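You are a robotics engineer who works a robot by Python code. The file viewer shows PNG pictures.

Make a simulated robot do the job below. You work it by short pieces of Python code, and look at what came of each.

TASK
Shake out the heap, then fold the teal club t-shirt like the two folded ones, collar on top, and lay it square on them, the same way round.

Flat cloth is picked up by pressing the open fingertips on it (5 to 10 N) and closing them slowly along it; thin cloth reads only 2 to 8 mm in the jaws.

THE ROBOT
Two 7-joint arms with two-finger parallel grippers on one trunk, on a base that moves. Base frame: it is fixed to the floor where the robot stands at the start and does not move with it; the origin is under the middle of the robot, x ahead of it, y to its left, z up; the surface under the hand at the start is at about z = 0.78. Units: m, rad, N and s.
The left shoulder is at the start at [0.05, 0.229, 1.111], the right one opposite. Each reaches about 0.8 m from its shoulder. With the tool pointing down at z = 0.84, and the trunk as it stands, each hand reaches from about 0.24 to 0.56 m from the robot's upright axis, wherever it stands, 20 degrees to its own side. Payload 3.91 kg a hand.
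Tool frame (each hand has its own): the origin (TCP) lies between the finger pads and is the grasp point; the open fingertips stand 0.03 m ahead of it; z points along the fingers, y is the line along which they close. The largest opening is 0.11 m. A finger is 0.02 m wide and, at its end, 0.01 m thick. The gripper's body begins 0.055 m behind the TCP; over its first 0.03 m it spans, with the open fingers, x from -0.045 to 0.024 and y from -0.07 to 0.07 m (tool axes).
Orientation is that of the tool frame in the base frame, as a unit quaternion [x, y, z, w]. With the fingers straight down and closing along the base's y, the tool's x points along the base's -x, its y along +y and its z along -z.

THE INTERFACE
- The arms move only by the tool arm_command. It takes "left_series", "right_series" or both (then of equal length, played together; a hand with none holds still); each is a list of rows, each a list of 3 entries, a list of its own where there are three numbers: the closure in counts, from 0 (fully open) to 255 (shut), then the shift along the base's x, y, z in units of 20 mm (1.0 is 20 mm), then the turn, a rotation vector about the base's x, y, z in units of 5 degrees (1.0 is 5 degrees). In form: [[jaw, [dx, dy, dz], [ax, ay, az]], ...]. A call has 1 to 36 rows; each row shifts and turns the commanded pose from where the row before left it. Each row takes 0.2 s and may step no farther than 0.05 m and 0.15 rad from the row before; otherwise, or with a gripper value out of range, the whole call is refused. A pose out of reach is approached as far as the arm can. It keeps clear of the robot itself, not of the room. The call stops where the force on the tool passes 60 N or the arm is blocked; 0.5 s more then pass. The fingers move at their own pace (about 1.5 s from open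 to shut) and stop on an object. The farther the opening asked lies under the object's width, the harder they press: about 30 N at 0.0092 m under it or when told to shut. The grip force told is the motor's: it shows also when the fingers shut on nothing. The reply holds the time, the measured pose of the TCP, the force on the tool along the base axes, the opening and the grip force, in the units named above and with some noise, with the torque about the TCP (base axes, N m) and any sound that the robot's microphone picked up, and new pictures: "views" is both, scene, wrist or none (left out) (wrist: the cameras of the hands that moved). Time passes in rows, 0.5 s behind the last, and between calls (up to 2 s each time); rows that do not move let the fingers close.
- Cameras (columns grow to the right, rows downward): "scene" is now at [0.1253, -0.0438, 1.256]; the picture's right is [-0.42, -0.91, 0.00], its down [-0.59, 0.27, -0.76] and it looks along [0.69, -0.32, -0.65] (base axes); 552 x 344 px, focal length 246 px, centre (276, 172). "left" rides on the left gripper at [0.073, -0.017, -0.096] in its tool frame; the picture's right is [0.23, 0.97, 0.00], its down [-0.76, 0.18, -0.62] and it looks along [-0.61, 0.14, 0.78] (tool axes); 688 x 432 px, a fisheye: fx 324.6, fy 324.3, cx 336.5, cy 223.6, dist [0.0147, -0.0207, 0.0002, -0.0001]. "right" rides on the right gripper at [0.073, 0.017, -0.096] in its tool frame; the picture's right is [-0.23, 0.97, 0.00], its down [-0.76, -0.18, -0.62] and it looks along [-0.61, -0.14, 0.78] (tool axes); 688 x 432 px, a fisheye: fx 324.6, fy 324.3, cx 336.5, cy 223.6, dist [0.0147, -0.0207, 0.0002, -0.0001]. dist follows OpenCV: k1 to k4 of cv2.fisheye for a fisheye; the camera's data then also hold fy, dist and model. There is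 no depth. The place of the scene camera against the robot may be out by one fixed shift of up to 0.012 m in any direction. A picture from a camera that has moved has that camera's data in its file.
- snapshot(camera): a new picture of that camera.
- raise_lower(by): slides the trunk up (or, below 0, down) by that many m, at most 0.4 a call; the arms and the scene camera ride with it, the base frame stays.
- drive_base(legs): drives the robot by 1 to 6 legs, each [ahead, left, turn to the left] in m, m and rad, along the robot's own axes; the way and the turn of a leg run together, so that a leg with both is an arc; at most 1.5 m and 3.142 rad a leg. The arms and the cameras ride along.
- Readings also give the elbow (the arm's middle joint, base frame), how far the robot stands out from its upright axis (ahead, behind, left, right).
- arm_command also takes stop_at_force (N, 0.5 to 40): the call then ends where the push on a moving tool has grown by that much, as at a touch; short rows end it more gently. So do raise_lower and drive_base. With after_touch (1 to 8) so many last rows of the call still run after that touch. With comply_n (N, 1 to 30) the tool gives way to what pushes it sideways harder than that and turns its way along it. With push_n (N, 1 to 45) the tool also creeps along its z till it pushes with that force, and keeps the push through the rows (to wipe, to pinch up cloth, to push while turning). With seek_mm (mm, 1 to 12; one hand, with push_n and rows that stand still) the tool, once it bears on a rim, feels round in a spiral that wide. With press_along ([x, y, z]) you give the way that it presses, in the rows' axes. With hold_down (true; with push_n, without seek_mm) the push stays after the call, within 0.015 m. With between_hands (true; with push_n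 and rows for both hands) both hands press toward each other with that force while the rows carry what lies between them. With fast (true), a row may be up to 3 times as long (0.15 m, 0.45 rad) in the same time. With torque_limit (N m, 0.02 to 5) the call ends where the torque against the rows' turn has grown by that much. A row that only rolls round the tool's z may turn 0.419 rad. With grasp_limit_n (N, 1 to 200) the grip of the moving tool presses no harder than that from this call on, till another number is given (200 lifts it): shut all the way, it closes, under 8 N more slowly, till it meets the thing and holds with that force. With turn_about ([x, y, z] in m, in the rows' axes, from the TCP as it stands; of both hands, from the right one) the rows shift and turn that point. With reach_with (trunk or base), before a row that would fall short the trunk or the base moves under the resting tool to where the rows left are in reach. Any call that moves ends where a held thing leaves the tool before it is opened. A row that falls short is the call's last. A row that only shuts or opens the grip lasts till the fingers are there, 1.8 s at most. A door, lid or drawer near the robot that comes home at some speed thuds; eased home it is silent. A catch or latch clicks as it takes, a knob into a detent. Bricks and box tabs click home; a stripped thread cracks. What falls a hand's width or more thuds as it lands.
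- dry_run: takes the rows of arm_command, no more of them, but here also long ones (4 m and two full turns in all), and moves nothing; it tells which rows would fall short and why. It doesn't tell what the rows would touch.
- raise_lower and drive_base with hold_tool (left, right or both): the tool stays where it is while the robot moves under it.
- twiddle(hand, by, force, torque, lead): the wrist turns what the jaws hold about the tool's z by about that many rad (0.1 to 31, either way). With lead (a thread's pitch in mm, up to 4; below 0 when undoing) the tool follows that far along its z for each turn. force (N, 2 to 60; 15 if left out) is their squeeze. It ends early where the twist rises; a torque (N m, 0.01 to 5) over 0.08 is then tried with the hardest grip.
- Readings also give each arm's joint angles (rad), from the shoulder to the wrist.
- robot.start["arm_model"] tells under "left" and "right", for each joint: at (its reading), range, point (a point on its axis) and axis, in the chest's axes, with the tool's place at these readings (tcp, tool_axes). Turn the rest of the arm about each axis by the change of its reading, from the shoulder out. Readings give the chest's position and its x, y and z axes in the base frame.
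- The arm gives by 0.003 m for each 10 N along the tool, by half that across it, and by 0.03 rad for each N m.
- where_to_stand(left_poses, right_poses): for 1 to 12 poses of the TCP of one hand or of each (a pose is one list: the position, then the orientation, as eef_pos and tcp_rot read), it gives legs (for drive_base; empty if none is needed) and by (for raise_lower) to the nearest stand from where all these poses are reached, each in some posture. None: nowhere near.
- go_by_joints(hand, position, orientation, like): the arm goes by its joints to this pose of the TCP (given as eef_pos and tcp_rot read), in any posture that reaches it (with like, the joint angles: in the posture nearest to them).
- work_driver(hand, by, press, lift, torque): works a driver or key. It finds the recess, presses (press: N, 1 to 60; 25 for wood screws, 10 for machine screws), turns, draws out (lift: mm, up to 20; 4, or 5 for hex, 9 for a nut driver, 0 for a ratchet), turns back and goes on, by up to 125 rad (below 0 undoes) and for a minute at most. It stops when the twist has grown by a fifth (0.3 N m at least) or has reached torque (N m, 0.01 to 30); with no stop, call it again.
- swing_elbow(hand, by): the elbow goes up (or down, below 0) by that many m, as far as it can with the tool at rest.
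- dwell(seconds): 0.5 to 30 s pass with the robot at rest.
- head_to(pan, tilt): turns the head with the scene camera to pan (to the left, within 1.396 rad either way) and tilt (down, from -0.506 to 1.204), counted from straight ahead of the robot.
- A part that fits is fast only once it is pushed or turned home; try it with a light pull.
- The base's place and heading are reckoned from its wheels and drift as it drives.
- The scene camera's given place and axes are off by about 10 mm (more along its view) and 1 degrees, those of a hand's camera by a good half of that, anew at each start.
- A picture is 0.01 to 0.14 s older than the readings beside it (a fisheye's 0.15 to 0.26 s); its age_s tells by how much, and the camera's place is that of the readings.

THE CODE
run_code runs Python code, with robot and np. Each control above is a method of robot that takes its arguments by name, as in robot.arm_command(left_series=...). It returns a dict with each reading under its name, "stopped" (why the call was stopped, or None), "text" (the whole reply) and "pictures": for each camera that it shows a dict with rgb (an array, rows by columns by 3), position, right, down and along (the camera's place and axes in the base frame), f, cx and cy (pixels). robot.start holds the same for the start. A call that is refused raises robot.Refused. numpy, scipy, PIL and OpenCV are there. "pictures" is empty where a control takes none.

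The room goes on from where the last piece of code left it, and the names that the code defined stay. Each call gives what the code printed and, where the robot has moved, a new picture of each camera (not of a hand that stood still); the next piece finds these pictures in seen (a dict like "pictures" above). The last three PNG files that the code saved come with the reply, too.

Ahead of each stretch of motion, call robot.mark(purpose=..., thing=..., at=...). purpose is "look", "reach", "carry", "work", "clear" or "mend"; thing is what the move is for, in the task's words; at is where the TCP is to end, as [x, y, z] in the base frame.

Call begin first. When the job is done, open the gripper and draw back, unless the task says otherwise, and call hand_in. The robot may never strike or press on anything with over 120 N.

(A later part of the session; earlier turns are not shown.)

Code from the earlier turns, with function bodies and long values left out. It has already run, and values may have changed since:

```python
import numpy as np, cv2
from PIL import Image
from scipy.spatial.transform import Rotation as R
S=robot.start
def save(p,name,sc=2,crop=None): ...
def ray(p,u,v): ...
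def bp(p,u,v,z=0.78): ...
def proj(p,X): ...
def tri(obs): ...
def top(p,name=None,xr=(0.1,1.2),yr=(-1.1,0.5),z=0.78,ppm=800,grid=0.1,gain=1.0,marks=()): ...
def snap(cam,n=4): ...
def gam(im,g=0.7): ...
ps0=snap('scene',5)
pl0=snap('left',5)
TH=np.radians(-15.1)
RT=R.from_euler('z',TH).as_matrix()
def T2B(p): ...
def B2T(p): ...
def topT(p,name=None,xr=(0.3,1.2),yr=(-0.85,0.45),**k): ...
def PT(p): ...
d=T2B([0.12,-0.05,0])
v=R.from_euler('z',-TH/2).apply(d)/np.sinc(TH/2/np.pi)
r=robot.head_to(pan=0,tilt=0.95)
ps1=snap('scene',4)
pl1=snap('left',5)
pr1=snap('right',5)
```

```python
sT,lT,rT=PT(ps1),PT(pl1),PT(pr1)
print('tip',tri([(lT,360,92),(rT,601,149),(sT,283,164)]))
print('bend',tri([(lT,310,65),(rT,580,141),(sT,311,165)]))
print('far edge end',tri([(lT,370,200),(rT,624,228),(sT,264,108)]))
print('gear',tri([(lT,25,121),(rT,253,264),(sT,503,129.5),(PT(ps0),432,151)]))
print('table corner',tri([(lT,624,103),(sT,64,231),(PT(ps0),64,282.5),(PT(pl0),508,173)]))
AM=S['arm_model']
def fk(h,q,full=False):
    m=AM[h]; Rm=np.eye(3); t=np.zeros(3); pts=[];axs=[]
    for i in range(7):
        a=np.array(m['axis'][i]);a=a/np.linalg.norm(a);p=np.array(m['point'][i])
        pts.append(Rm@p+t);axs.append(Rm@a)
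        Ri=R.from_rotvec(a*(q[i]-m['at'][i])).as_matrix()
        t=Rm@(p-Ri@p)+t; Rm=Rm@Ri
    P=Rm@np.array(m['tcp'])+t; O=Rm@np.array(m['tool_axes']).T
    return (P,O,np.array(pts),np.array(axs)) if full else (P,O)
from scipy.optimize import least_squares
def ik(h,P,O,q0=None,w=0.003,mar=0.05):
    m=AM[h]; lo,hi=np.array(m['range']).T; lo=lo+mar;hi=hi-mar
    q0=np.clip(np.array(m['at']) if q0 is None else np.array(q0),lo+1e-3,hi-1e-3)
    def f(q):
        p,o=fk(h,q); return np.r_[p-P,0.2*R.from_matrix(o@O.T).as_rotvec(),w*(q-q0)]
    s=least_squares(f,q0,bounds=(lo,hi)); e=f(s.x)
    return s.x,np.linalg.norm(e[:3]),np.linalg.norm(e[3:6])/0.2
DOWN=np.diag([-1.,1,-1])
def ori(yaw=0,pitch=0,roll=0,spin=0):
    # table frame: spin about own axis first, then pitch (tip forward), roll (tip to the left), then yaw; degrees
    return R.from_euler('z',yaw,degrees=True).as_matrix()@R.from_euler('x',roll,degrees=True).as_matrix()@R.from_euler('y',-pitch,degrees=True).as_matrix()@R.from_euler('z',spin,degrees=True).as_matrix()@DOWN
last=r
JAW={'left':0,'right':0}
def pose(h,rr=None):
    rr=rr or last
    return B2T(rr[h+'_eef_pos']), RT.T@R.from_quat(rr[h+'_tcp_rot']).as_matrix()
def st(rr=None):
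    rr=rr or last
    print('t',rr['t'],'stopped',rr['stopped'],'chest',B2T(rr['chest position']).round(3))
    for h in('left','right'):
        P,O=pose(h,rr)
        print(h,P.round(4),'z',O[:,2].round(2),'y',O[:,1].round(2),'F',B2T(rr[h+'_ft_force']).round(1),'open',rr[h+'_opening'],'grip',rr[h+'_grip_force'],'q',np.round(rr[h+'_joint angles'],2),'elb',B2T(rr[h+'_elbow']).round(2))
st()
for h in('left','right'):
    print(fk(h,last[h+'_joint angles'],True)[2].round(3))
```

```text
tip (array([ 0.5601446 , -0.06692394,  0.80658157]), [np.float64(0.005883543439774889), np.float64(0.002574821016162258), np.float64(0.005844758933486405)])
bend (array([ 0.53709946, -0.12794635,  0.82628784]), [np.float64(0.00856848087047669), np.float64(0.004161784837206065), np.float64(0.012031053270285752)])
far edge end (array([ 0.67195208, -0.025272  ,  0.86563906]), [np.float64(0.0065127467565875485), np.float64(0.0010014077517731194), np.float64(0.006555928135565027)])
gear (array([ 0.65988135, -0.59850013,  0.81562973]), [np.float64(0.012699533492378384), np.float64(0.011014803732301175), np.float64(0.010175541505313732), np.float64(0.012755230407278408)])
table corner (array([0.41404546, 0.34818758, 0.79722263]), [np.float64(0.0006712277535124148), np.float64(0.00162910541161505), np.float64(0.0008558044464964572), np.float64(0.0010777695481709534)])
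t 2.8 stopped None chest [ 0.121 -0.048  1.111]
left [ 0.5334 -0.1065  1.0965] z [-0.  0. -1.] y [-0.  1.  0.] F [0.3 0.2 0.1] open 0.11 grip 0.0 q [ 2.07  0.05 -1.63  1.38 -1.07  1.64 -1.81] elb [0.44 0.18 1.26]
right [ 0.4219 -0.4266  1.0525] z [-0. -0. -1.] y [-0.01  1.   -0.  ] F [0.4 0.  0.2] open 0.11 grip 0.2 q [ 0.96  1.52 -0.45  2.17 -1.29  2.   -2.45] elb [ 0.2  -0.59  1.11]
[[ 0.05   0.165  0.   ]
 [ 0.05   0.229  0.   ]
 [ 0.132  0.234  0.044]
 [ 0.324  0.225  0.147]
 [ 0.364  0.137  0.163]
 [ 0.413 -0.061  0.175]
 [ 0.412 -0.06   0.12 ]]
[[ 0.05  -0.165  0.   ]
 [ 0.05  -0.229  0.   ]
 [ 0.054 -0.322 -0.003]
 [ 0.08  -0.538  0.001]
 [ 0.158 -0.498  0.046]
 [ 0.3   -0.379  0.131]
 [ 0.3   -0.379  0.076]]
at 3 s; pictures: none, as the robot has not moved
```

```python
from scipy.spatial.transform import Slerp
from scipy.interpolate import PchipInterpolator
def chest(rr=None):
    rr=rr or last
    return B2T(rr['chest position']), RT.T@np.array(rr['chest axes']).T
def ikT(h,P,O,q0=None,C=None):
    c,Rc=chest()
    if C is not None: c=np.array(C);Rc=np.eye(3)
    return ik(h,Rc.T@(np.array(P)-c),Rc.T@O,last[h+'_joint angles'] if q0 is None else q0)
for sp in(-90,-60,0,60,90):
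    q,e,a=ikT('left',[0.55,-0.08,0.84],ori(spin=sp)); print(sp,q.round(2),round(e,3),round(a,3))
for zc in(0.95,1.03,1.11):
  for pit in(0,20,35,50):
    q=None
    for x in np.arange(0.6,1.1,0.01):
        q,e,a=ikT('left',[x,0.229,0.78+0.03*np.cos(np.radians(pit))],ori(pitch=pit),q,C=[0.2,0,zc])
        if e>0.002: break
    print(zc,pit,round(x-0.01,2))
for P,pit in(([0.55,0,1.6],90),([0.55,0,1.7],100),([0.55,0,1.75],110),([0.6,0,1.55],70)):
    q,e,a=ikT('left',P,ori(pitch=pit,yaw=-30),C=[0.12,-0.048,1.28]);print(P,q.round(2),round(e,3),round(a,3))
```

```text
-90 [ 1.81  0.05 -2.1   1.72 -1.57  1.02 -2.95] 0.019 0.2
-60 [ 1.65  0.1  -1.92  1.53 -1.48  1.23 -2.79] 0.0 0.0
0 [ 1.67  0.09 -1.95  1.53 -1.45  1.21 -1.75] 0.0 0.0
60 [ 1.71  0.08 -2.    1.53 -1.4   1.16 -0.71] 0.0 0.0
90 [ 1.76  0.05 -2.06  1.53 -1.34  1.11 -0.2 ] 0.0 0.001
0.95 0 0.85
0.95 20 0.92
0.95 35 0.97
0.95 50 0.59
1.03 0 0.86
1.03 20 0.92
1.03 35 0.96
1.03 50 0.59
1.11 0 0.85
1.11 20 0.91
1.11 35 0.95
1.11 50 0.59
[0.55, 0, 1.6] [ 2.34  0.67 -1.31  1.87 -1.98  1.03 -2.08] 0.0 0.0
[0.55, 0, 1.7] [ 2.46  0.57 -1.33  1.6  -1.99  0.91 -2.16] 0.0 0.0
[0.55, 0, 1.75] [ 2.47  0.53 -1.33  1.51 -2.15  0.8  -2.09] 0.0 0.0
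[0.6, 0, 1.55] [ 2.33  0.59 -1.4   1.65 -1.65  1.12 -2.37] 0.0 0.0
at 3 s; pictures: none, as the robot has not moved
```

```python
def jw(op): return int(round(255*(1-op/0.11)))
def plan(left=None,right=None,v=0.04,w=0.12,smooth=True,lim=(0.049,0.148),hold=0,start=None,ease=0.35):
    W={}
    for h,ws in(('left',left),('right',right)):
        if ws is None: continue
        P,O=start[h] if start else pose(h); L=[(P,O,JAW[h])]
        for x in ws:
            x=list(x)+[None]*(3-len(x))
            L.append((L[-1][0] if x[0] is None else np.array(x[0],float),L[-1][1] if x[1] is None else x[1],L[-1][2] if x[2] is None else x[2]))
        W[h]=L
    n=len(next(iter(W.values())))
    d=[max(1e-3,max(max(np.linalg.norm(L[i+1][0]-L[i][0])/v,R.from_matrix(L[i+1][1]@L[i][1].T).magnitude()/w) for L in W.values())) for i in range(n-1)]
    s=np.r_[0,np.cumsum(d)]; N=max(1,int(np.ceil(s[-1])))
    while True:
        u=np.linspace(0,1,N+1); u=(1-ease)*u+ease*(u*u*(3-2*u)); t=np.clip(u*s[-1],0,s[-1]); out={};ok=True
        for h,L in W.items():
            Ps=np.array([x[0] for x in L])
            P=PchipInterpolator(s,Ps)(t) if smooth and n>2 else np.stack([np.interp(t,s,Ps[:,k]) for k in range(3)],1)
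            O=Slerp(s,R.from_matrix([x[1] for x in L]))(t)
            dP=T2B(np.diff(P,axis=0)); dR=T2B((O[1:]*O[:-1].inv()).as_rotvec())
            if np.linalg.norm(dP,axis=1).max()>lim[0] or np.linalg.norm(dR,axis=1).max()>lim[1]: ok=False
            J=[L[min(n-1,max(1,int(np.searchsorted(s,tt-1e-9))))][2] for tt in t[1:]]
            out[h+'_series']=[[int(j),(a/0.02).tolist(),(b/np.radians(5)).tolist()] for j,a,b in zip(J,dP,dR)]+[[int(L[-1][2]),[0,0,0],[0,0,0]]]*hold
        if ok: return out
        N+=1
def run(rows,**k):
    global last
    n=len(next(iter(rows.values())))
    for i in range(0,n,36):
        last=robot.arm_command(**{a:b[i:i+36] for a,b in rows.items()},**k)
        for a,b in rows.items(): JAW[a[:-7]]=b[i:i+36][-1][0]
        if last['stopped']: print('STOP',last['stopped']);break
    return last
def move(left=None,right=None,v=0.04,w=0.12,smooth=True,hold=0,**k):
    return run(plan(left,right,v,w,smooth,hold=hold),**k)
def dry(left=None,right=None,**k):
    rows=plan(left,right,**k); print(len(next(iter(rows.values()))),'rows')
    print(robot.dry_run(**{a:b[:36] for a,b in rows.items()})['text'])
def mark(pu,th,at): robot.mark(purpose=pu,thing=th,at=[round(float(x),3) for x in T2B(at)])
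mark('reach','the heap',[0.548,-0.085,0.83])
move(left=[([0.548,-0.085,0.92],ori(spin=70),jw(0.055))])
st()
pl2=snap('left',4); ps2=snap('scene',4)
save(gam(pl2['rgb']),'a.png',2); save(gam(ps2['rgb']),'b.png',6,(200,60,380,210))
```

```text
t 5.5 stopped None chest [ 0.122 -0.048  1.111]
left [ 0.5477 -0.0845  0.9195] z [-0. -0. -1.] y [-0.94  0.34  0.  ] F [0.2 0.1 0. ] open 0.0548 grip 0.1 q [ 1.92  0.08 -1.98  1.56 -1.2   1.21 -0.58] elb [0.47 0.19 1.21]
right [ 0.422  -0.4266  1.0525] z [-0. -0. -1.] y [-0.01  1.   -0.  ] F [0.4 0.1 0.3] open 0.11 grip 0.0 q [ 0.96  1.52 -0.45  2.17 -1.29  2.   -2.45] elb [ 0.2  -0.59  1.11]
at 5 s; pictures: scene, left, a.png, b.png
```

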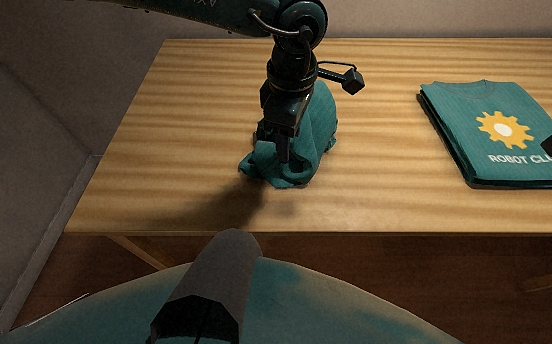

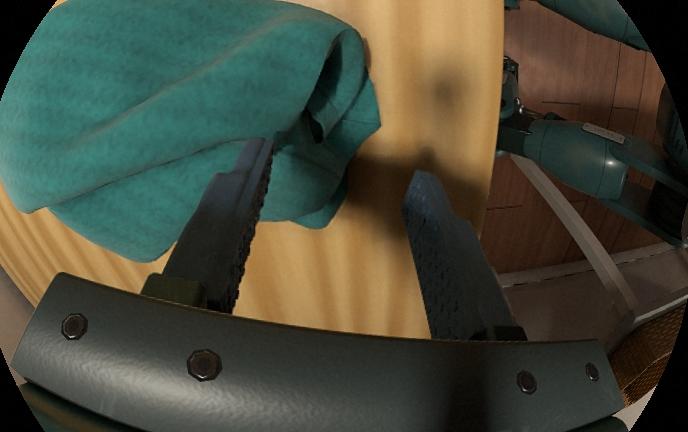

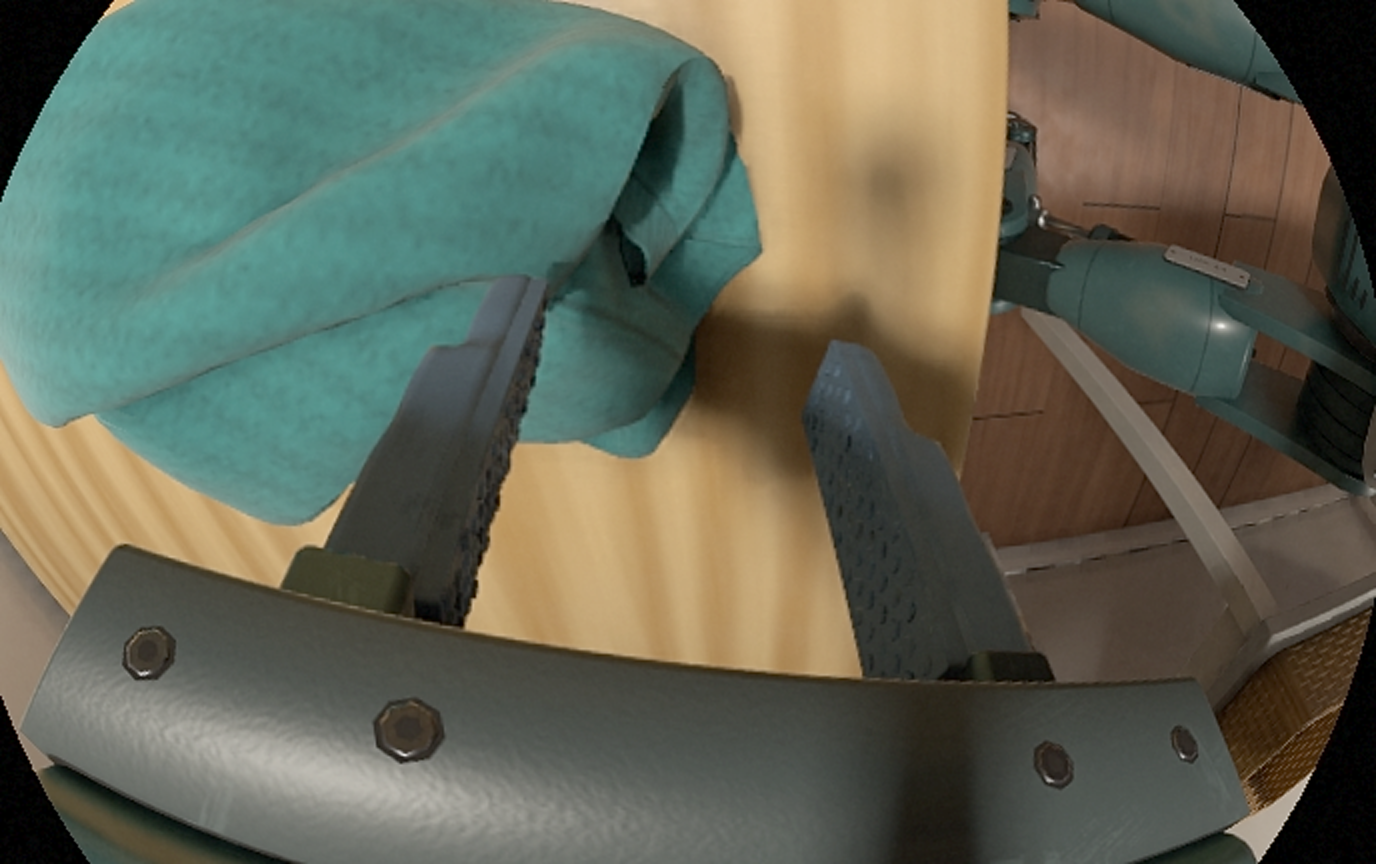

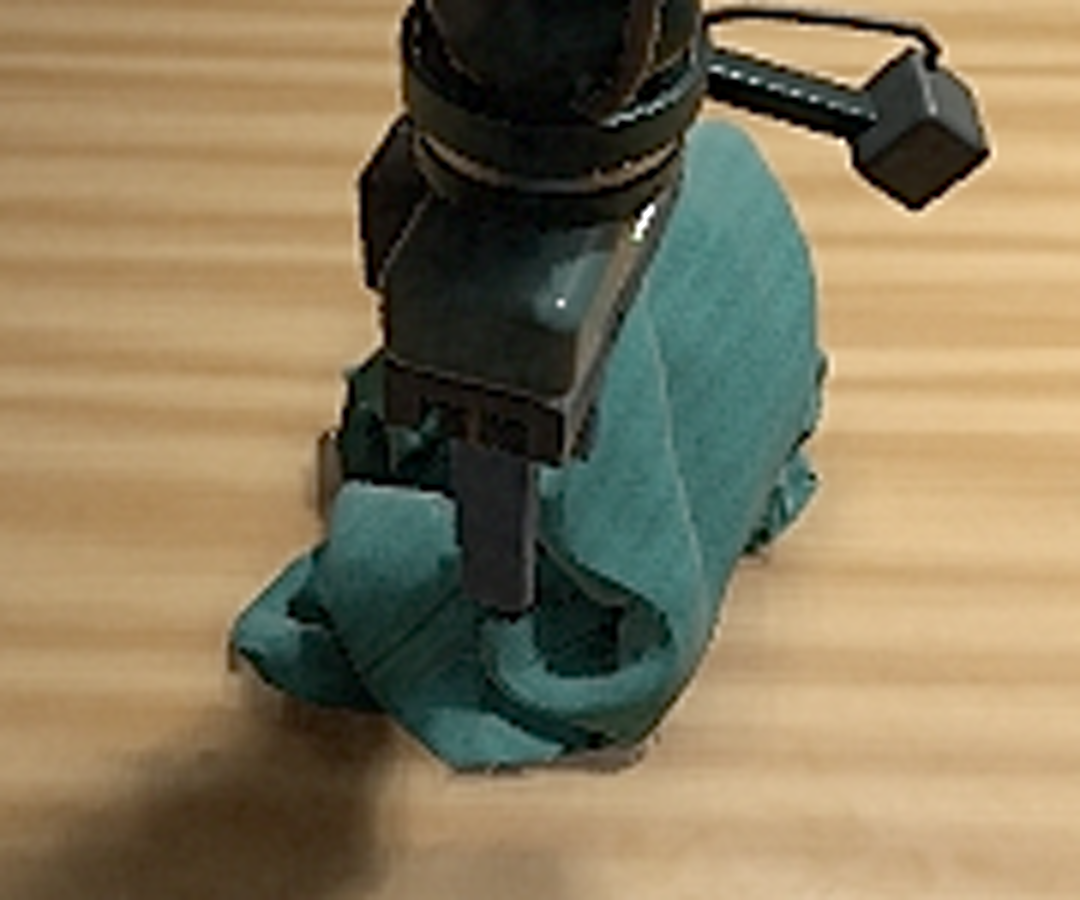

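```python
l2=PT(pl2)
print(tri([(lT,364,95),(l2,319,142)]))
print(tri([(lT,310,65),(l2,343,30)]))
print(tri([(lT,378,56),(l2,380,124)]))
print(tri([(lT,348,91),(l2,308,110)]))
save(gam(pl2['rgb']),'a.png',6,(270,10,420,180))
```

```text
(array([ 0.56227867, -0.06175999,  0.79376025]), [np.float64(0.0017223410267620527), np.float64(0.0017223410267621227)])
(array([ 0.53772722, -0.13794868,  0.78971669]), [np.float64(0.00236870174588671), np.float64(0.00236870174588661)])
(array([ 0.51329648, -0.05181602,  0.74741602]), [np.float64(0.00019878227664799303), np.float64(0.00019878227664788114)])
(array([ 0.56939244, -0.07926534,  0.76610513]), [np.float64(0.00227711628714428), np.float64(0.0022771162871446466)])
at 5 s; pictures: a.png
```

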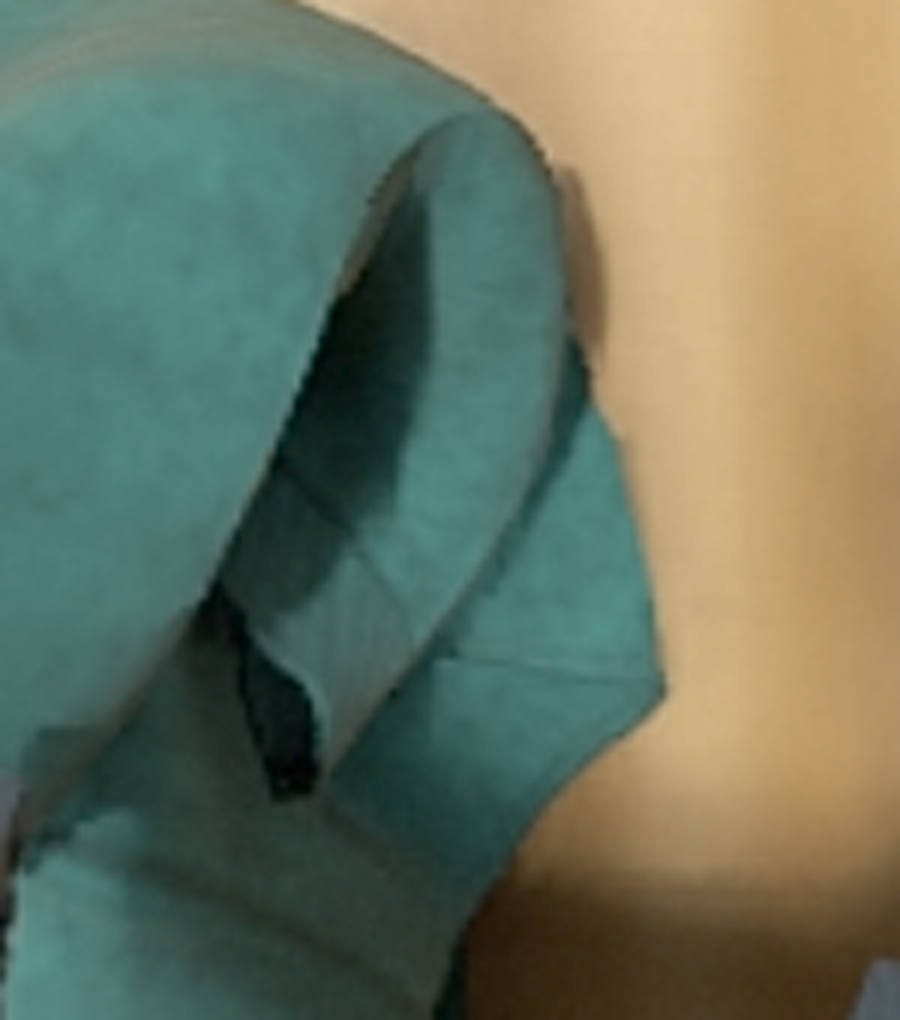

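```python
def tips(h,rr=None,op=None):
    rr=rr or last
    P,O=pose(h,rr); op=rr[h+'_opening'] if op is None else op
    return np.array([P+O@np.array([x,s*(op/2+t),0.03]) for s in(-1,1) for x,t in((0.01,0),(0.01,0.01),(-0.01,0.01),(-0.01,0))])
def overlay(p,pts,name,sc=3,crop=None,g=0.6):
    im=gam(p['rgb'],g); c=crop or (0,0,im.shape[1],im.shape[0])
    im=cv2.resize(np.ascontiguousarray(im[c[1]:c[3],c[0]:c[2]]),None,fx=sc,fy=sc,interpolation=cv2.INTER_CUBIC)
    for u in proj(p,pts):
        cv2.circle(im,(int((u[0]-c[0]+.5)*sc),int((u[1]-c[1]+.5)*sc)),3,(255,0,0),-1)
    if name: Image.fromarray(im).save(name)
    return im
overlay(l2,tips('left'),'a.png',4,(220,100,480,240))
overlay(sT,tips('left',r),'b.png',6,(235,20,395,90))
overlay(rT,tips('right',r),'c.png',4,(160,100,520,240))
for z in(0.79,0.80,0.81,0.82): print(z,bp(l2,333,107,z).round(3),bp(lT,345,80,z).round(3),bp(sT,284,168,z).round(3))
```

```text
0.79 [ 0.55  -0.086  0.79 ] [ 0.548 -0.09   0.79 ] [ 0.566 -0.065  0.79 ]
0.8 [ 0.55  -0.089  0.8  ] [ 0.546 -0.091  0.8  ] [ 0.559 -0.065  0.8  ]
0.81 [ 0.549 -0.092  0.81 ] [ 0.544 -0.092  0.81 ] [ 0.551 -0.064  0.81 ]
0.82 [ 0.549 -0.095  0.82 ] [ 0.542 -0.092  0.82 ] [ 0.544 -0.064  0.82 ]
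at 5 s; pictures: a.png, b.png, c.png
```

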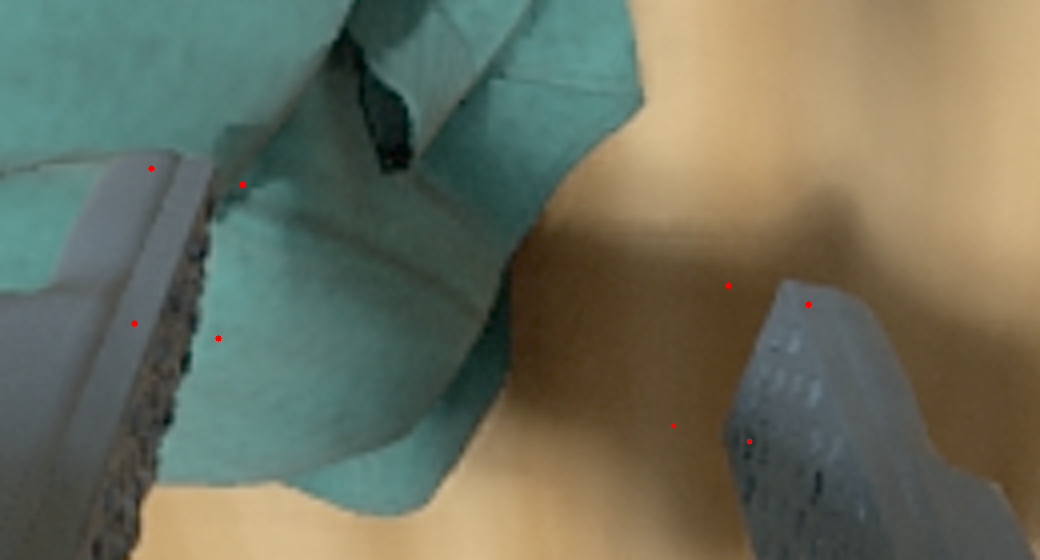

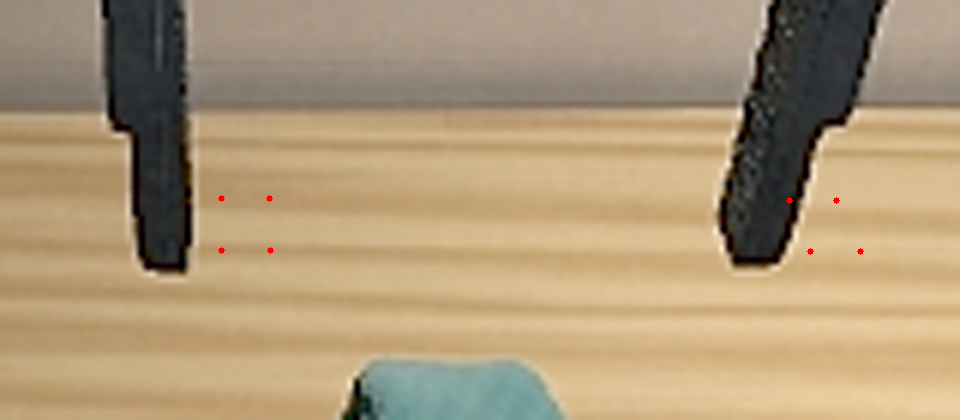

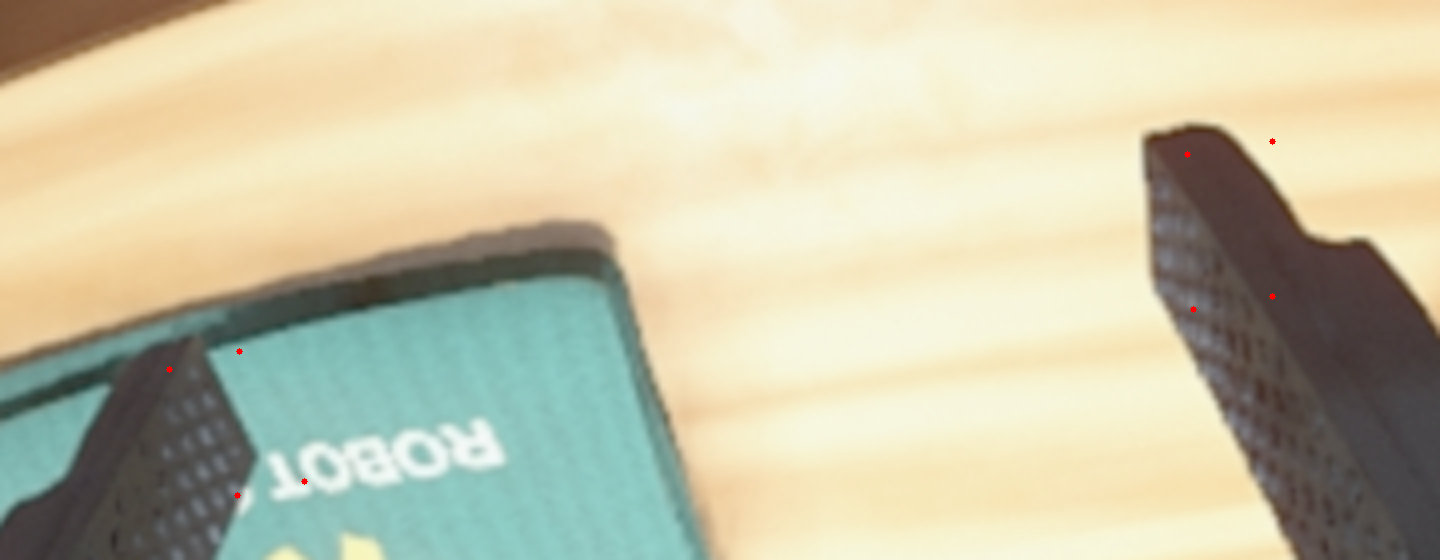

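```python
move(left=[([0.546,-0.080,0.85],None,jw(0.04))])
move(left=[([0.546,-0.080,0.822],None,jw(0.04))],stop_at_force=6)
st()
pl3=snap('left',3); save(gam(pl3['rgb']),'a.png',3,(200,40,500,300))
```

```text
t 8.2 stopped None chest [ 0.121 -0.048  1.112]
left [ 0.5458 -0.0797  0.8216] z [ 0. -0. -1.] y [-0.94  0.35 -0.  ] F [-0.3  0.2  0.7] open 0.0398 grip 0.1 q [ 1.75  0.03 -2.12  1.53 -1.34  1.04 -0.54] elb [0.48 0.17 1.16]
right [ 0.4219 -0.4266  1.0525] z [-0. -0. -1.] y [-0.01  1.   -0.  ] F [ 0.2 -0.   0.2] open 0.11 grip 0.1 q [ 0.96  1.52 -0.45  2.17 -1.29  2.   -2.45] elb [ 0.2  -0.59  1.11]
at 8 s; pictures: scene, left, a.png
```

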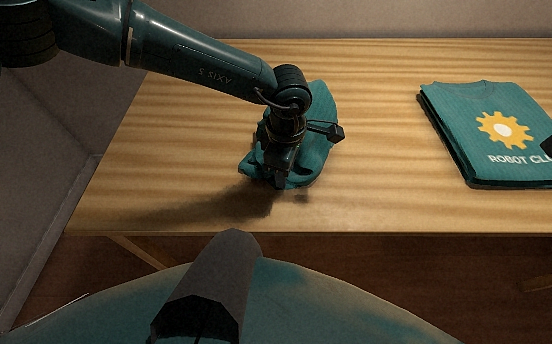

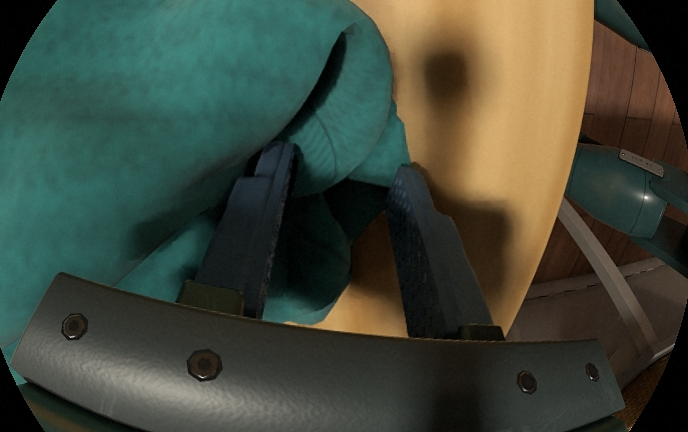

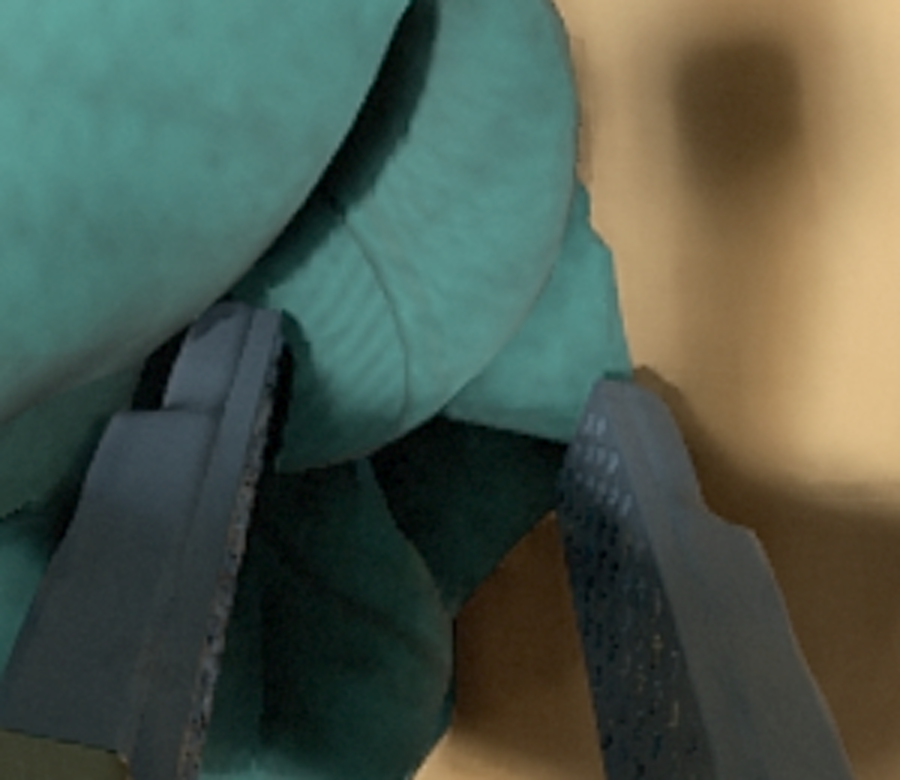

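```python
def grip(**k):
    return run({h+'_series':[[j,[0,0,0],[0,0,0]]] for h,j in k.items()})
grip(left=255); st()
mark('work','shake out the heap',[0.58,-0.05,1.0])
move(left=[([0.56,-0.07,0.98],ori(spin=45))]); st()
```

```text
t 9.2 stopped None chest [ 0.121 -0.048  1.112]
left [ 0.5459 -0.0796  0.8218] z [ 0. -0. -1.] y [-0.94  0.35 -0.  ] F [ 0.1 -0.2  0.7] open 0.0033 grip 30.2 q [ 1.75  0.03 -2.12  1.53 -1.34  1.04 -0.54] elb [0.48 0.17 1.16]
right [ 0.4219 -0.4266  1.0525] z [-0. -0. -1.] y [-0.01  1.   -0.  ] F [ 0.1 -0.1  0.2] open 0.11 grip 0.0 q [ 0.96  1.52 -0.45  2.17 -1.29  2.   -2.45] elb [ 0.2  -0.59  1.11]
t 10.7 stopped None chest [ 0.121 -0.048  1.111]
left [ 0.5604 -0.0704  0.9805] z [-0.01 -0.   -1.  ] y [-0.71  0.71  0.  ] F [ 0.1  0.2 -0.3] open 0.0033 grip 30.5 q [ 1.98  0.14 -1.89  1.53 -1.14  1.35 -1.08] elb [0.46 0.21 1.23]
right [ 0.4219 -0.4266  1.0526] z [-0. -0. -1.] y [-0.01  1.   -0.  ] F [-0.1  0.2  0.2] open 0.11 grip 0.1 q [ 0.96  1.52 -0.45  2.17 -1.29  2.01 -2.45] elb [ 0.2  -0.59  1.11]
at 11 s; pictures: scene, left
```

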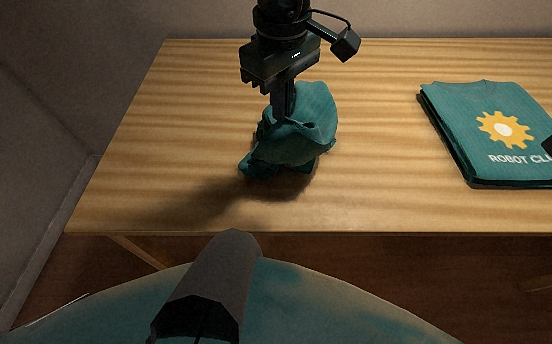

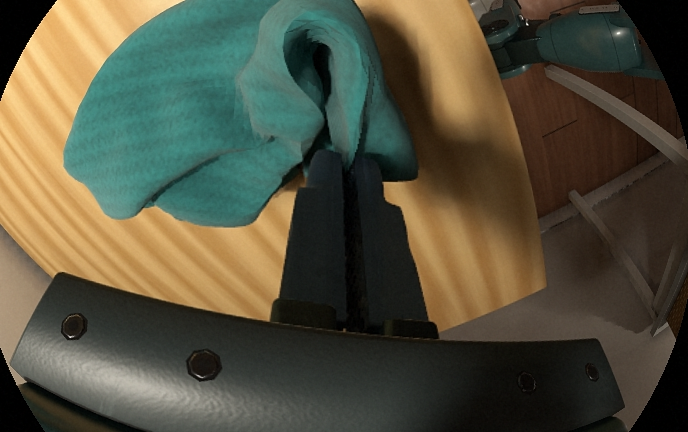

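```python
mark('work','shake out the heap',[0.64,0.0,1.66])
last=robot.raise_lower(by=0.165); st()
wp=[([0.61,-0.03,1.38],ori(pitch=45,yaw=-10,spin=25)),([0.64,0.0,1.66],ori(pitch=95,yaw=-25))]
dry(left=wp)
```

```text
t 13.7 stopped None chest [ 0.122 -0.048  1.276]
left [ 0.5602 -0.0698  1.1442] z [-0.01 -0.   -1.  ] y [-0.71  0.71  0.  ] F [ 0.4  0.4 -0.7] open 0.0033 grip 29.9 q [ 1.98  0.14 -1.9   1.53 -1.14  1.34 -1.08] elb [0.46 0.21 1.39]
right [ 0.4221 -0.4266  1.2168] z [-0. -0. -1.] y [-0.01  1.   -0.  ] F [ 0.3 -0.   0.1] open 0.11 grip 0.0 q [ 0.94  1.52 -0.43  2.17 -1.29  2.   -2.45] elb [ 0.2  -0.59  1.28]
17 rows
every row is in reach
at 14 s; pictures: scene, right, left
```

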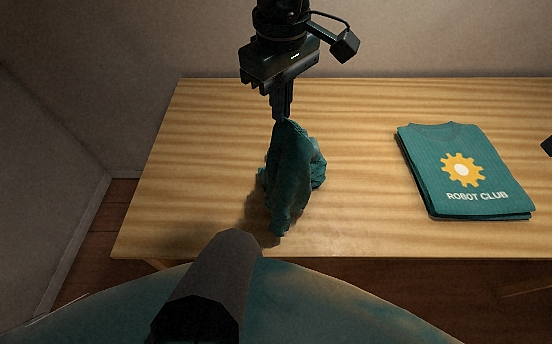

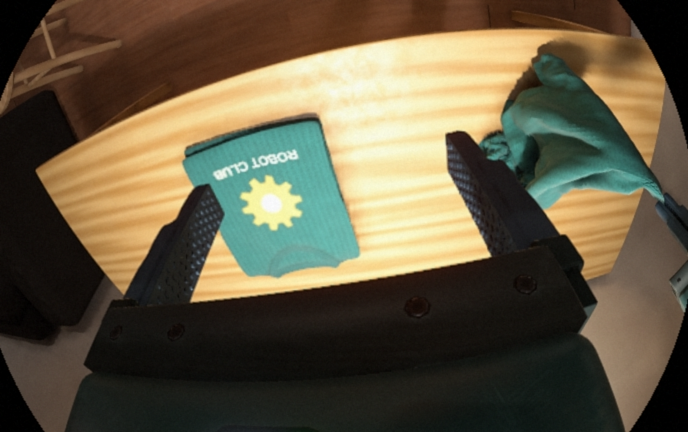

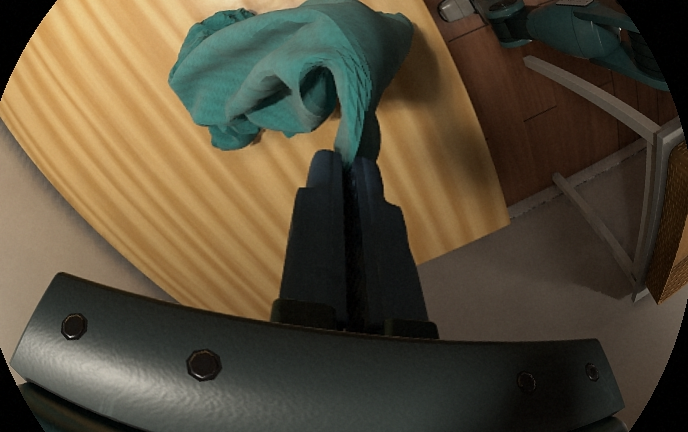

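```python
ps4=snap('scene',5); pr4=snap('right',5); pl4=snap('left',2); r4=last
move(left=wp); st()
last=robot.head_to(pan=0.05,tilt=0.55)
ps5=snap('scene',4); pr5=snap('right',3)
save(gam(ps5['rgb']),'a.png',3)
topT(pr4,'b.png',xr=(0.45,0.9),yr=(-0.8,-0.4),z=0.81,ppm=2000,grid=0.05)
```

```text
t 19.3 stopped None chest [ 0.122 -0.048  1.276]
left [6.400e-01 1.000e-04 1.661e+00] z [ 0.9  -0.42  0.09] y [ 0.42  0.91 -0.  ] F [-1.3 -0.6 -1.4] open 0.0029 grip 30.2 q [ 2.51  0.49 -1.64  1.45 -1.94  0.74 -2.13] elb [0.34 0.31 1.5 ]
right [ 0.4221 -0.4265  1.2173] z [-0. -0. -1.] y [-0.01  1.   -0.  ] F [0.2 0.1 0.2] open 0.11 grip 0.0 q [ 0.94  1.52 -0.43  2.17 -1.29  2.   -2.45] elb [ 0.2  -0.59  1.28]
at 22 s; pictures: scene, left, a.png, b.png
```

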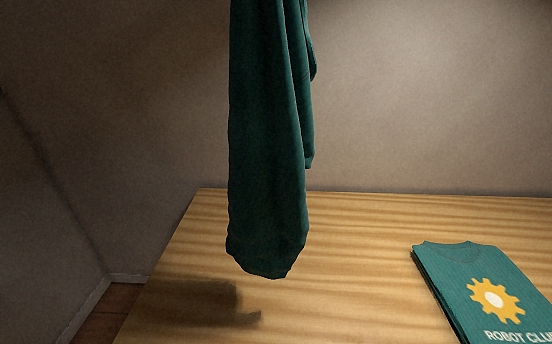

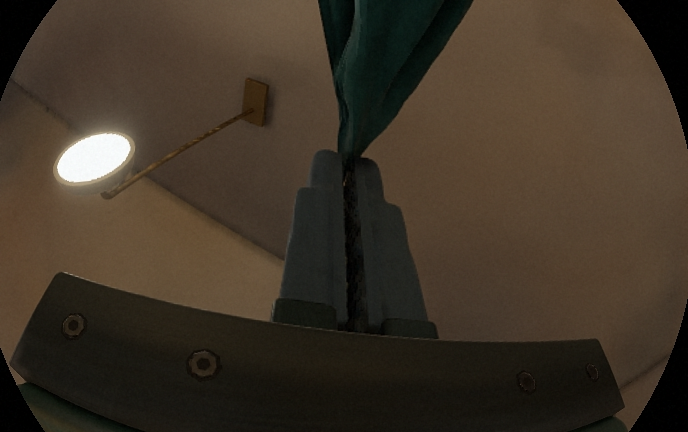

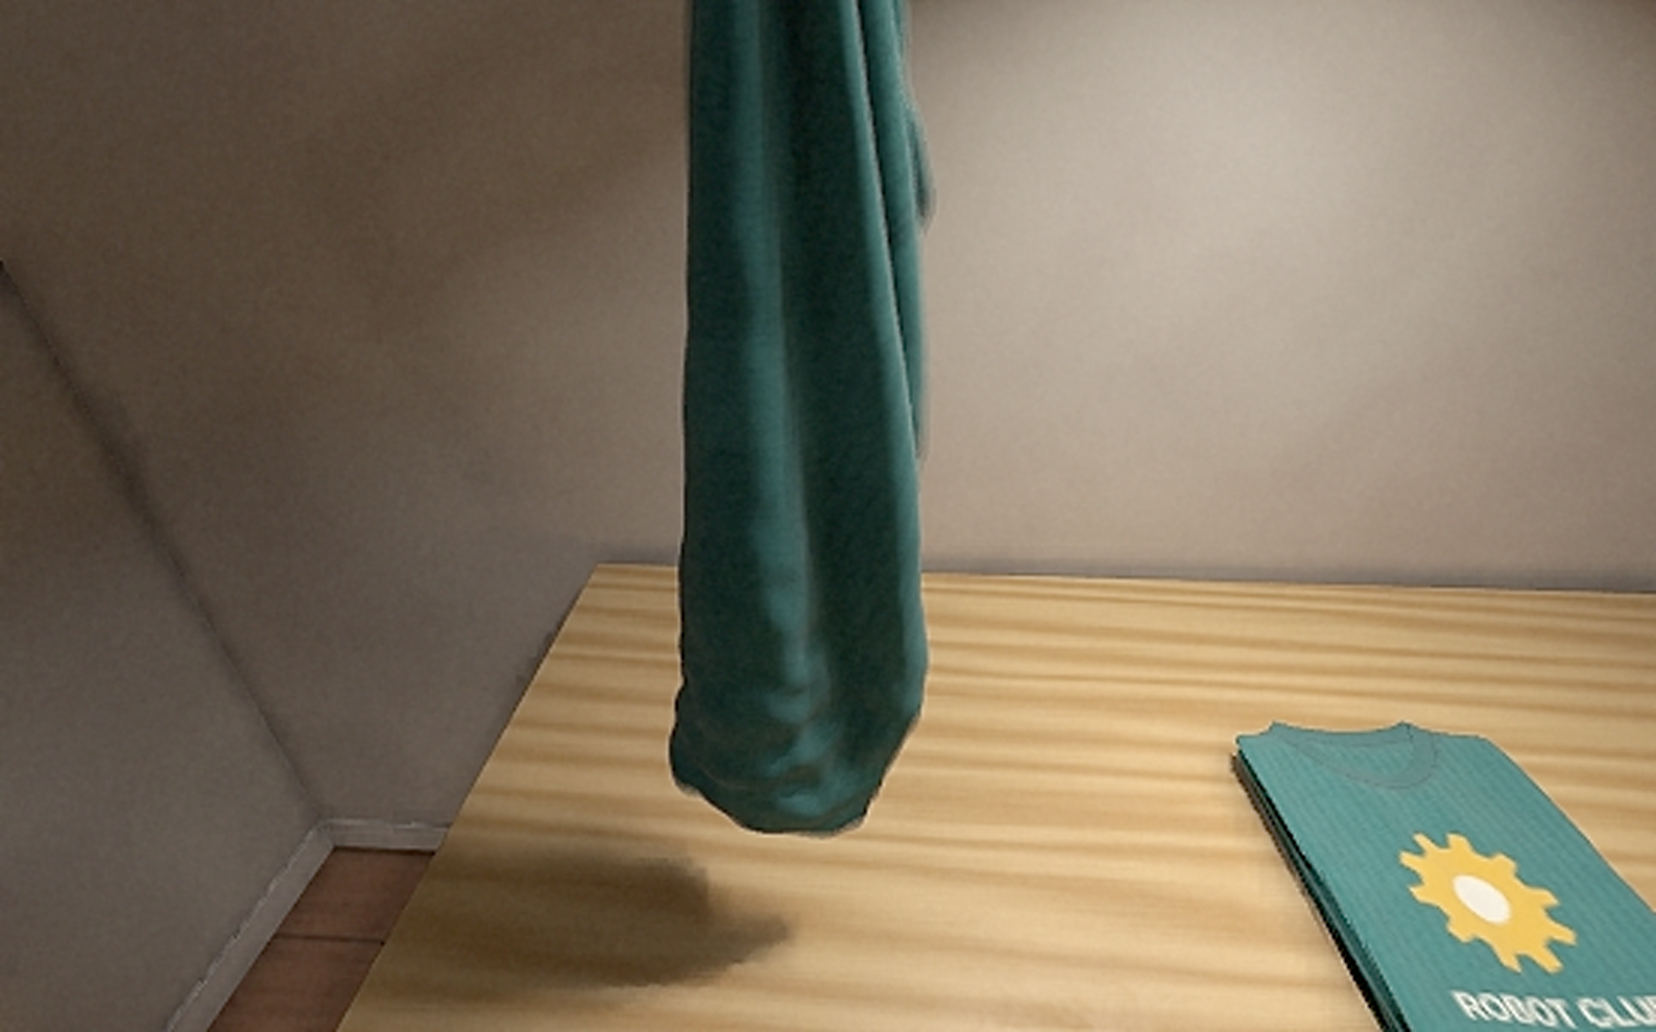

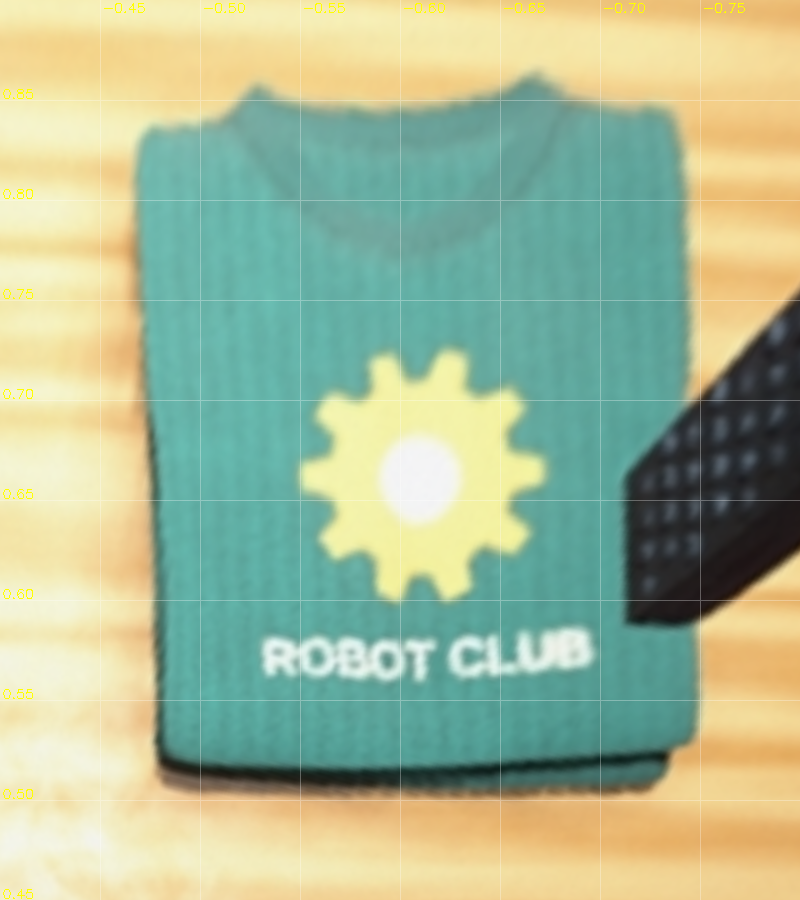

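```python
save(gam(ps5['rgb'],0.45),'a.png',4,(190,0,350,300))
def raw(h,steps,jaw=255):
    return [[jaw,(T2B(s)/0.02).tolist(),[0,0,0]] for s in steps]
sh=[[0,0,-0.12],[0,0,0.12],[0,0,-0.12],[0,0,0.12],[0,0,-0.12],[0,0,0.12],[0,0,0]]
mark('work','shake out the heap',[0.64,0.0,1.66])
run({'left_series':raw('left',sh)},fast=True); st()
print(last['text'][-300:])
ps6=snap('scene',4); save(gam(ps6['rgb'],0.45),'b.png',4,(190,0,350,344))
```

```text
t 24.5 stopped None chest [ 0.122 -0.048  1.276]
left [6.3950e-01 5.0000e-04 1.6609e+00] z [ 0.9  -0.42  0.1 ] y [ 0.42  0.91 -0.  ] F [-1.6 -0.  -1.8] open 0.0029 grip 29.8 q [ 2.55  0.5  -1.7   1.45 -1.92  0.7  -2.11] elb [0.33 0.31 1.51]
right [ 0.422  -0.4264  1.2173] z [-0. -0. -1.] y [-0.01  1.   -0.  ] F [ 0.1  0.  -0.3] open 0.11 grip 0.1 q [ 0.94  1.52 -0.43  2.17 -1.29  2.   -2.45] elb [ 0.2  -0.59  1.28]
7, -5.934]
trunk travel left (down, up): [-0.496, 0.007]
robot x, y, heading: [0.1031, -0.0773, -0.259]
stands out: [0.55, 0.3, 0.43, 0.6]
chest position: [0.1049, -0.078, 1.2763]
chest axes: [[0.9665, -0.2568, -0.0001], [0.2568, 0.9665, -0.0001], [0.0001, 0.0001, 1.0]]
head pan, tilt: [0.049, 0.55]
at 25 s; pictures: scene, a.png, b.png
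```

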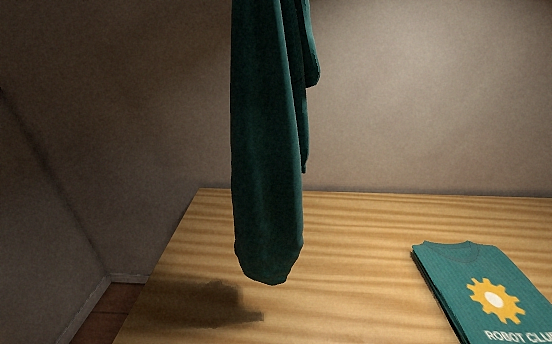

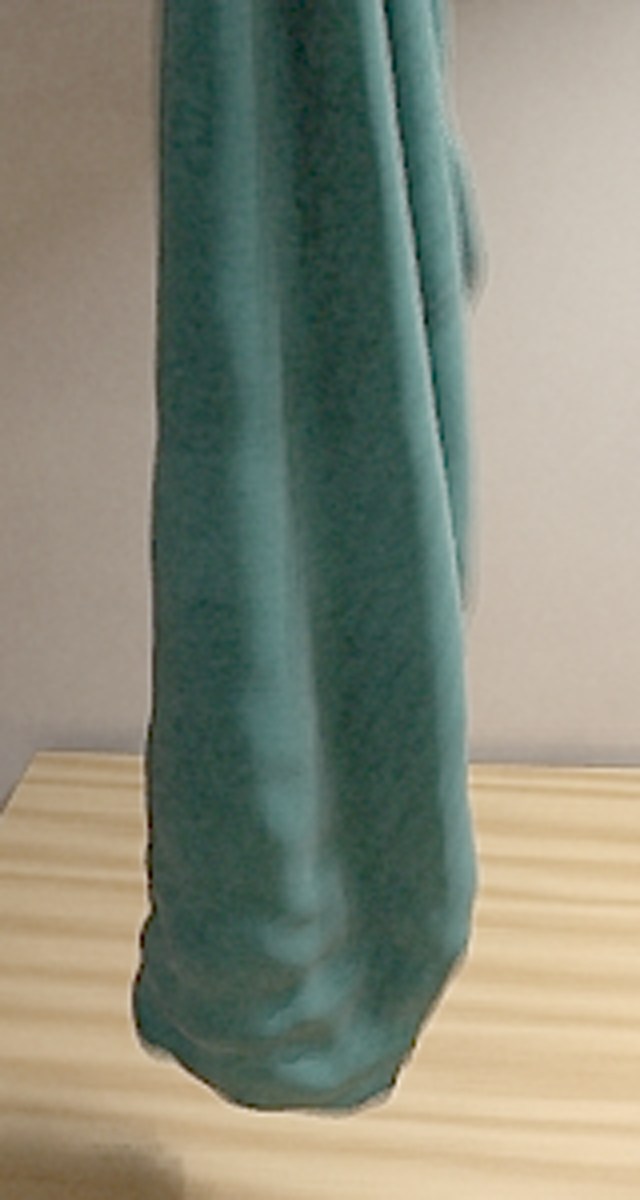

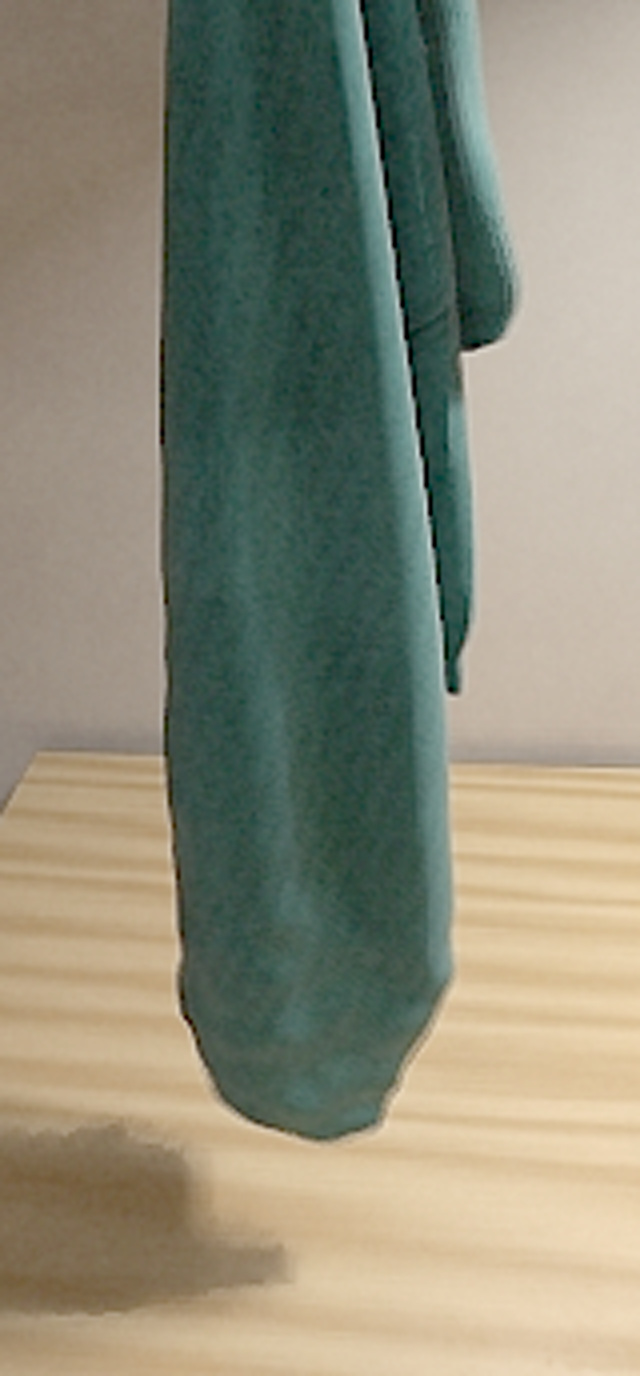

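```python
def sim(h,wps,C=None,q=None,start=None,verbose=True,n=6):
    P0,O0=start or pose(h); q=last[h+'_joint angles'] if q is None else q
    for P,O in wps:
        sl=Slerp([0,1],R.from_matrix([O0,O])); me=0;ma=0
        for t in np.linspace(0,1,n+1)[1:]:
            q,e,a=ikT(h,P0+(np.array(P)-P0)*t,sl(t).as_matrix(),q,C); me=max(me,e);ma=max(ma,a)
        if verbose: print(h,np.round(P,2),q.round(2),'err',round(me,3),round(ma,2))
        P0,O0=np.array(P,float),O
    return q
for yaw,sp in((45,90),(90,-90),(70,0),(45,0),(80,-60)):
    print(yaw,sp); sim('right',[([0.55,-0.30,1.2],ori(yaw=yaw,pitch=90,spin=sp))])
s6=PT(ps6)
def bpx(p,u,v,x):
    d=ray(p,u,v); return p['position']+d*(x-p['position'][0])/d[0]
for u,v in((271,284),(303,173),(315,85)): print(bpx(s6,u,v,0.66).round(3))
```

```text
45 90
right [ 0.55 -0.3   1.2 ] [ 0.13  1.97 -0.22  2.32 -2.81 -0.08 -2.95] err 0.046 0.44
90 -90
right [ 0.55 -0.3   1.2 ] [ 0.48  1.09 -0.37  1.66 -0.46  1.32 -2.95] err 0.0 0.0
70 0
right [ 0.55 -0.3   1.2 ] [-0.55  1.87  0.11  1.93 -2.59 -0.9  -2.24] err 0.026 0.25
45 0
right [ 0.55 -0.3   1.2 ] [ 0.5   1.68 -0.85  2.25 -2.15 -0.36 -2.73] err 0.004 0.04
80 -60
right [ 0.55 -0.3   1.2 ] [ 2.66  1.88 -2.52  2.18 -0.73  0.82 -2.95] err 0.055 0.38
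[ 0.66  -0.008  0.849]
[ 0.66  -0.072  1.195]
[ 0.66  -0.081  1.355]
at 25 s; pictures: none, as the robot has not moved
```

```python
wp=[([0.50,-0.42,1.24],ori(yaw=40,pitch=45,spin=-90)),([0.58,-0.34,1.26],ori(yaw=72,pitch=90,spin=-180))]
sim('right',wp+[([0.68,-0.1,1.21],ori(yaw=72,pitch=90,spin=-180))])
dry(right=wp)
```

```text
right [ 0.5  -0.42  1.24] [ 1.02  1.9  -0.8   2.11 -0.96  0.97 -2.06] err 0.0 0.0
right [ 0.58 -0.34  1.26] [ 0.87  1.43 -0.84  1.73 -0.11  0.99 -1.52] err 0.0 0.0
right [ 0.68 -0.1   1.21] [ 1.13  0.75 -1.15  1.6  -0.52  0.5  -1.33] err 0.0 0.0
23 rows
every row is in reach
at 26 s; pictures: scene
```

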